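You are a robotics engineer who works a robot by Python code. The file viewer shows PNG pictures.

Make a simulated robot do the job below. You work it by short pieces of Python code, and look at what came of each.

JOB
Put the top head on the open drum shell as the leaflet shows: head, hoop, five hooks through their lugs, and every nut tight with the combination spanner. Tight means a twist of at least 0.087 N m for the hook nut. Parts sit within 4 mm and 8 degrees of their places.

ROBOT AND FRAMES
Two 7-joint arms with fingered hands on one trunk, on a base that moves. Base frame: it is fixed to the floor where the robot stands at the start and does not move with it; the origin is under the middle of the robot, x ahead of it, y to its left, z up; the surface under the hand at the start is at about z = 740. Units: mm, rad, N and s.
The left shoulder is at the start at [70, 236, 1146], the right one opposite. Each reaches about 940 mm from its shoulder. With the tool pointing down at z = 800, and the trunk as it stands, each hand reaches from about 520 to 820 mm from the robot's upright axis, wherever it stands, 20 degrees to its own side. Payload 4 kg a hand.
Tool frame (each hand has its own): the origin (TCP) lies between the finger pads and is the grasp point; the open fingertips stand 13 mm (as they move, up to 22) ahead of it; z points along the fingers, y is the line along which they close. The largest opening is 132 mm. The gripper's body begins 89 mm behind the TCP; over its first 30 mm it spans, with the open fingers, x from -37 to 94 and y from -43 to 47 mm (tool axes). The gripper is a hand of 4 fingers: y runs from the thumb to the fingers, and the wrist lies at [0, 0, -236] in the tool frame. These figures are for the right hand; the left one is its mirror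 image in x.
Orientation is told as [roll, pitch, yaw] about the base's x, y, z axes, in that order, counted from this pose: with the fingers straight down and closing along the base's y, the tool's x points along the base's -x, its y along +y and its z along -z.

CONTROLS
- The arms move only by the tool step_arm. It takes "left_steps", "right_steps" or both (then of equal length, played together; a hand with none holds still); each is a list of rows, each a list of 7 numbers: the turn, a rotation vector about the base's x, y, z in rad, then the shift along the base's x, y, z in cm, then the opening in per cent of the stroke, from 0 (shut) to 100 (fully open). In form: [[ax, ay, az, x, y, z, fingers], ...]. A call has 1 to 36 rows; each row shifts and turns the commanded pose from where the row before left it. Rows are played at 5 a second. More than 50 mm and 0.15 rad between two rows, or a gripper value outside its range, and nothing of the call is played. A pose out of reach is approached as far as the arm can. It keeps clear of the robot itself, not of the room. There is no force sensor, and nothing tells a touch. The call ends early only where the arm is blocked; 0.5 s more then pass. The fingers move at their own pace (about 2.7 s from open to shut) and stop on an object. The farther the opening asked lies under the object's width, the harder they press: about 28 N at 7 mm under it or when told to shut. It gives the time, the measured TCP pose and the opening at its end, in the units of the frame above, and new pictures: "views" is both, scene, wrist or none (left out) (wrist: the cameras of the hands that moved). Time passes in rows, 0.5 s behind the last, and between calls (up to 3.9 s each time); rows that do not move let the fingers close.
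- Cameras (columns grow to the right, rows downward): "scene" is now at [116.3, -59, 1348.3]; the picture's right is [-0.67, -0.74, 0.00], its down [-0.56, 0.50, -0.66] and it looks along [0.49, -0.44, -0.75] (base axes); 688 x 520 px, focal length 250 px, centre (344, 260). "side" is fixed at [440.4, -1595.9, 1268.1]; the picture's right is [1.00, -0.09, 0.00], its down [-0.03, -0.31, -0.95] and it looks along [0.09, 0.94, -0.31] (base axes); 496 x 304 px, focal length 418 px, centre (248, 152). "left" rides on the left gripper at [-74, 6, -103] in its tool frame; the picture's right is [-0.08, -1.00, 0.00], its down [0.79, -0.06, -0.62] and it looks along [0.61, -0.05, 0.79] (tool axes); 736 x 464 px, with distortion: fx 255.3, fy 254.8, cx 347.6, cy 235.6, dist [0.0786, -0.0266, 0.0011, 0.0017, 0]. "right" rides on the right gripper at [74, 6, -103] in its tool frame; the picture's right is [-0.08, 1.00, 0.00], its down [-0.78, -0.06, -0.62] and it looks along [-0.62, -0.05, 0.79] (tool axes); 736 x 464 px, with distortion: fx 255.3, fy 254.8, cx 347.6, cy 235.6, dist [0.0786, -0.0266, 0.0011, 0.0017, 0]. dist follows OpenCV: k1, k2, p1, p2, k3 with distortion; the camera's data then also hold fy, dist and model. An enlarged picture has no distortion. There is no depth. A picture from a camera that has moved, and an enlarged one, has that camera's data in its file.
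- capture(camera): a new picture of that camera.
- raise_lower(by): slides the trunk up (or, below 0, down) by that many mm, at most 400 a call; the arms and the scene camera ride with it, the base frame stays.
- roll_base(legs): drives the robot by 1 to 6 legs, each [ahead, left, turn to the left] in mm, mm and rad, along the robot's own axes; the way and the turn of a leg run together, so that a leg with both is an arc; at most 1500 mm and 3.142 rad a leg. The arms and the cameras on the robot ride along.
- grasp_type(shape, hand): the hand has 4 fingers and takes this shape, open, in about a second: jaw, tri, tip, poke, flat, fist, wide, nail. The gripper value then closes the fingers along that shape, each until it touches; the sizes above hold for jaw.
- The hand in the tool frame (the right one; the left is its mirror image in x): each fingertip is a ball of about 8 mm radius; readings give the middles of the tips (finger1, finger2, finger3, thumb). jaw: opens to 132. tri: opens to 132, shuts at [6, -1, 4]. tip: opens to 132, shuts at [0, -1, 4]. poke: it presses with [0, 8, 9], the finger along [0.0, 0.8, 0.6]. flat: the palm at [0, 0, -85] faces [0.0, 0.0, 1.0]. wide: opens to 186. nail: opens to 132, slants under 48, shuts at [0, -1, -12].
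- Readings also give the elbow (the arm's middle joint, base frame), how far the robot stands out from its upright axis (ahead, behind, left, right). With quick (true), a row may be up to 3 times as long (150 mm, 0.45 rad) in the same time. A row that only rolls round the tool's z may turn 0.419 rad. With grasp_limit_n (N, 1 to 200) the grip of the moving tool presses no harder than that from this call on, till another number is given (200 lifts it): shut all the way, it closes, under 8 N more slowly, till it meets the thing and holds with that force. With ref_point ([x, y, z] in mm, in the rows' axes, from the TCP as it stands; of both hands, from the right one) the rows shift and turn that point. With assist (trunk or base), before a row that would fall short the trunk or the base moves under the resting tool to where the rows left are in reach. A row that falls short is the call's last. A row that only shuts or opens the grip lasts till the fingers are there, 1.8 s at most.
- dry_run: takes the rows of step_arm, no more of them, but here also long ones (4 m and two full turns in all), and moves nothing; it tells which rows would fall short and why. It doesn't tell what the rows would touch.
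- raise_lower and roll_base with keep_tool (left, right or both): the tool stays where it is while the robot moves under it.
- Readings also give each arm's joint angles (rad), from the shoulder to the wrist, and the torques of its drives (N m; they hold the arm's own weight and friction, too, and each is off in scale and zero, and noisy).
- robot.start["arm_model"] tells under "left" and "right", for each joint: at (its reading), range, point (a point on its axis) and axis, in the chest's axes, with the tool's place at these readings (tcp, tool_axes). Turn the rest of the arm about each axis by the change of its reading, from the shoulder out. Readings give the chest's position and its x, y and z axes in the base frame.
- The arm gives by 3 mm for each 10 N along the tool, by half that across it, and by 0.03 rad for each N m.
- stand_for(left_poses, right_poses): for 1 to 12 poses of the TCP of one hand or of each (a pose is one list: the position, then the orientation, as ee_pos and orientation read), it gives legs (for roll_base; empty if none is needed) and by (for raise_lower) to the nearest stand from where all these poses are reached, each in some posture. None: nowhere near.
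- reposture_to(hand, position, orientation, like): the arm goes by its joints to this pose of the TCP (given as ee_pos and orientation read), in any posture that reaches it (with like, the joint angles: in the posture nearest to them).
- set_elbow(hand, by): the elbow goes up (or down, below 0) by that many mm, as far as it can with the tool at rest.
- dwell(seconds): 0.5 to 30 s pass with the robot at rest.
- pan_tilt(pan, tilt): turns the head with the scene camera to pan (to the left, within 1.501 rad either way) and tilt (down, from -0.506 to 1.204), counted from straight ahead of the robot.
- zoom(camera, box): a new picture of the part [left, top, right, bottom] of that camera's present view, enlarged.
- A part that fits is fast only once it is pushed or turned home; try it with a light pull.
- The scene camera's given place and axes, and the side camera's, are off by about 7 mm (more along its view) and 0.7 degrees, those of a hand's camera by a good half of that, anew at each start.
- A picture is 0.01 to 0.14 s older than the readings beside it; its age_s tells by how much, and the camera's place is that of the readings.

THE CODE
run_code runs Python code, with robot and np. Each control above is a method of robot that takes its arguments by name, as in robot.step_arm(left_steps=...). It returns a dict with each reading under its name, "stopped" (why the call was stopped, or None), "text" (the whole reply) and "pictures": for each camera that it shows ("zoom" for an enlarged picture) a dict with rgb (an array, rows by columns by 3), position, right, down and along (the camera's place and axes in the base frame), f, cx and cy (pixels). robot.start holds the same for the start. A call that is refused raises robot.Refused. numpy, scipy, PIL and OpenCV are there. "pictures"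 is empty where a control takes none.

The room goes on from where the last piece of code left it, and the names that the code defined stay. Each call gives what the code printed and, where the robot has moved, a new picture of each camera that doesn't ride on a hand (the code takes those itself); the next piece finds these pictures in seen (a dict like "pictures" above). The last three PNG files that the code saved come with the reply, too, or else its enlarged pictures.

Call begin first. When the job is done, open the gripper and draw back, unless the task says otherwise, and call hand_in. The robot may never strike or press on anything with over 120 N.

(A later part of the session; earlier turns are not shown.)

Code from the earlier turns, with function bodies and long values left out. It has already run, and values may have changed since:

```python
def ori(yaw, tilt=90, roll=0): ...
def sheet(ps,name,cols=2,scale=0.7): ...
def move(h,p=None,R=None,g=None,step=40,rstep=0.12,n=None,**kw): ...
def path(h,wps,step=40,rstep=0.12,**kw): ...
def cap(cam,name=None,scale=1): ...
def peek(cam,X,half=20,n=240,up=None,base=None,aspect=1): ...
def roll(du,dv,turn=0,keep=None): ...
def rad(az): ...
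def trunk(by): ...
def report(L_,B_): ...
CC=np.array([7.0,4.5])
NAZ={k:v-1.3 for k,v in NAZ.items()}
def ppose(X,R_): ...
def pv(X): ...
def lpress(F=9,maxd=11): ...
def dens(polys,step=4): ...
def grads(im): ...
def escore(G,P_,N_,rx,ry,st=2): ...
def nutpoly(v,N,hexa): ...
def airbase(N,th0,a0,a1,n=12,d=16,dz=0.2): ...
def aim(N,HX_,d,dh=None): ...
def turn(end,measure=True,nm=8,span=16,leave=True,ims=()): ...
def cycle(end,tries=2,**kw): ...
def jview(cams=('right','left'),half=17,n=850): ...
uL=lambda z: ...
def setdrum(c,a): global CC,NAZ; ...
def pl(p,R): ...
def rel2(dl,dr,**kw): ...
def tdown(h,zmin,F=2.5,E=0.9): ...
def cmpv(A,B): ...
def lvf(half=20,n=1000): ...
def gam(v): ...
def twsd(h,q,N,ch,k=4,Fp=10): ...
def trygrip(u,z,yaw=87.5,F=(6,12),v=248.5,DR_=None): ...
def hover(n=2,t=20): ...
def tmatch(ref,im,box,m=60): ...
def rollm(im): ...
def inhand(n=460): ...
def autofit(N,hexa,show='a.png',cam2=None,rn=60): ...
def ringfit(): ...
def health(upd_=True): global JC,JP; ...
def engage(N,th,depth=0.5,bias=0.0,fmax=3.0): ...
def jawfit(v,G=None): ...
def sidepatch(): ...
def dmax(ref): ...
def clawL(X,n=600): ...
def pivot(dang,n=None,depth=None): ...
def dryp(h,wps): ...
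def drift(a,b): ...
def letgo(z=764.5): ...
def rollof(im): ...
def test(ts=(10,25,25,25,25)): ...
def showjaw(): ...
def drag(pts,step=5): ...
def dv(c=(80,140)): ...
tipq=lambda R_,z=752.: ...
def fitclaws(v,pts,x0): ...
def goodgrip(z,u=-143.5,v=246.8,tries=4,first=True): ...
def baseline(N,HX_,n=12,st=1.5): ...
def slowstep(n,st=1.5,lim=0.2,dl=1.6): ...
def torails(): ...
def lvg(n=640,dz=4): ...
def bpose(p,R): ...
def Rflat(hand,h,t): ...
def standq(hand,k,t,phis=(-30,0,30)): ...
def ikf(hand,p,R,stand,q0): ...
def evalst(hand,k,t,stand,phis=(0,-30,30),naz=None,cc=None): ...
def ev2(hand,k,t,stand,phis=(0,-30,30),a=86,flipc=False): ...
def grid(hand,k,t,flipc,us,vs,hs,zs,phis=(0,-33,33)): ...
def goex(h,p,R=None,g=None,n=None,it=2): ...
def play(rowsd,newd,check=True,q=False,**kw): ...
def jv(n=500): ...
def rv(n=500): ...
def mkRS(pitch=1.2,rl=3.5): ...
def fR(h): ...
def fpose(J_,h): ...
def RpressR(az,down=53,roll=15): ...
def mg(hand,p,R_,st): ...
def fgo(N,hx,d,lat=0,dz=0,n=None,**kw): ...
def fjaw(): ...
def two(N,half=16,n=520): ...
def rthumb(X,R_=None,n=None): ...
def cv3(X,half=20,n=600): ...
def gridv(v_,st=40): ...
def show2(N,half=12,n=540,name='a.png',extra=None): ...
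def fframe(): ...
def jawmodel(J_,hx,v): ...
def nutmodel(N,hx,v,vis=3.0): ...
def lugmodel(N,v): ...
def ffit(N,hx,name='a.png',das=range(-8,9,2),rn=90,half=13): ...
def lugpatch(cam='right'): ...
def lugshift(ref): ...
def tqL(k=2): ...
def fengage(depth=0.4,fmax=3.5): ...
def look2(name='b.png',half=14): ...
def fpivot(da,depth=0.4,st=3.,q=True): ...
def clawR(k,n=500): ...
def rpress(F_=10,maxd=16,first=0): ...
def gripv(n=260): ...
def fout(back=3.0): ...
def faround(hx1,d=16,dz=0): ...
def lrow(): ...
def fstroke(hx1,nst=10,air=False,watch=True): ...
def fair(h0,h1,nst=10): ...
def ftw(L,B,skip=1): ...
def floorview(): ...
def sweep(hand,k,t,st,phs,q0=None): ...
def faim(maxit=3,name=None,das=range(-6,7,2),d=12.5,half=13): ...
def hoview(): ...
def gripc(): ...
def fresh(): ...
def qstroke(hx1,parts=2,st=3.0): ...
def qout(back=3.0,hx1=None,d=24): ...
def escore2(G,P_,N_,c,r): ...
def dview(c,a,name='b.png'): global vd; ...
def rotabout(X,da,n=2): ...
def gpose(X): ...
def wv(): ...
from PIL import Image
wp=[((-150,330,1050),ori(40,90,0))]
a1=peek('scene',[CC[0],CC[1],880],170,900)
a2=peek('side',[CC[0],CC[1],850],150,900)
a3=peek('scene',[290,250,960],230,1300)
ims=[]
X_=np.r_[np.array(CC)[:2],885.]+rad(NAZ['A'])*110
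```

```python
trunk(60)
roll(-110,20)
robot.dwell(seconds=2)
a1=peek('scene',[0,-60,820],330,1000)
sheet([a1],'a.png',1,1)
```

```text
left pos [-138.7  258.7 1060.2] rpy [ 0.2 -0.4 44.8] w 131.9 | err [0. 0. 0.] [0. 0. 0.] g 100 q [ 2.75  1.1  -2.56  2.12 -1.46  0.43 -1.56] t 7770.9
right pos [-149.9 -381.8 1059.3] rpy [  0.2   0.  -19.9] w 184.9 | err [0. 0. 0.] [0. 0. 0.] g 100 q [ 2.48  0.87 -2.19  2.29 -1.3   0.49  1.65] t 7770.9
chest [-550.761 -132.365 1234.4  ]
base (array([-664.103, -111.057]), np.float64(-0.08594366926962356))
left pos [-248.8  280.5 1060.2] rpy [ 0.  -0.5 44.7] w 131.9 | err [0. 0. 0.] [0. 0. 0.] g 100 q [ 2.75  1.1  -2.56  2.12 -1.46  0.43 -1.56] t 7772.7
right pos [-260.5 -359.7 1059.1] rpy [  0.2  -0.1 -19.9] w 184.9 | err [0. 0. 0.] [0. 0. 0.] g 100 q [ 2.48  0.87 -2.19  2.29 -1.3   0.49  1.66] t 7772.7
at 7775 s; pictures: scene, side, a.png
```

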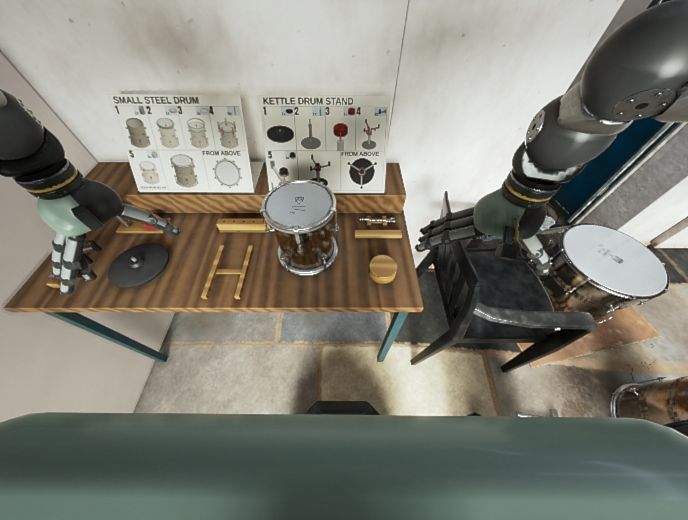

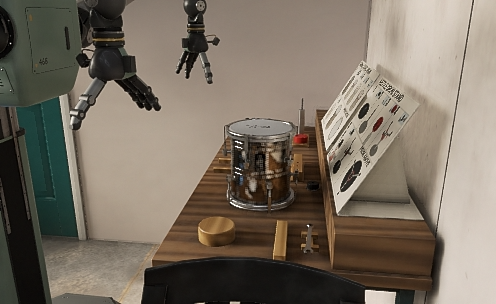

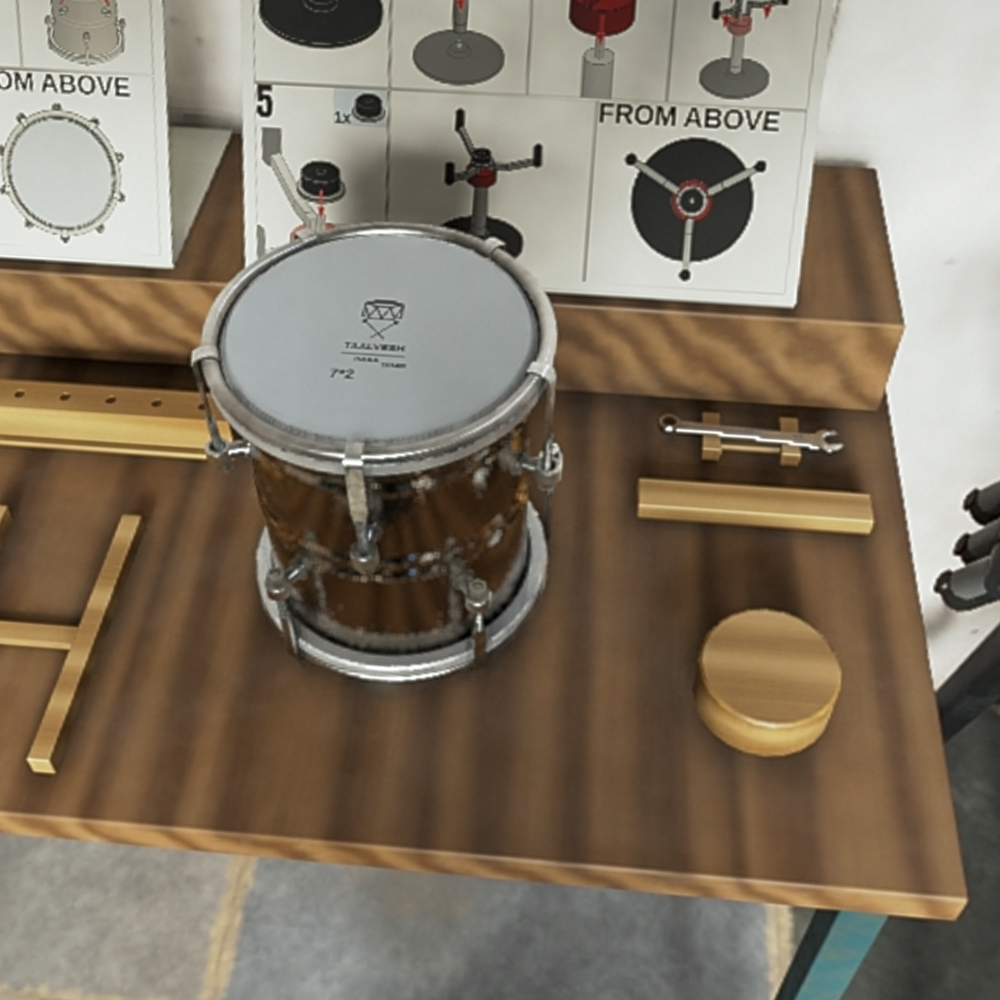

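Request:
hand_in()

```text
Handed in.
```

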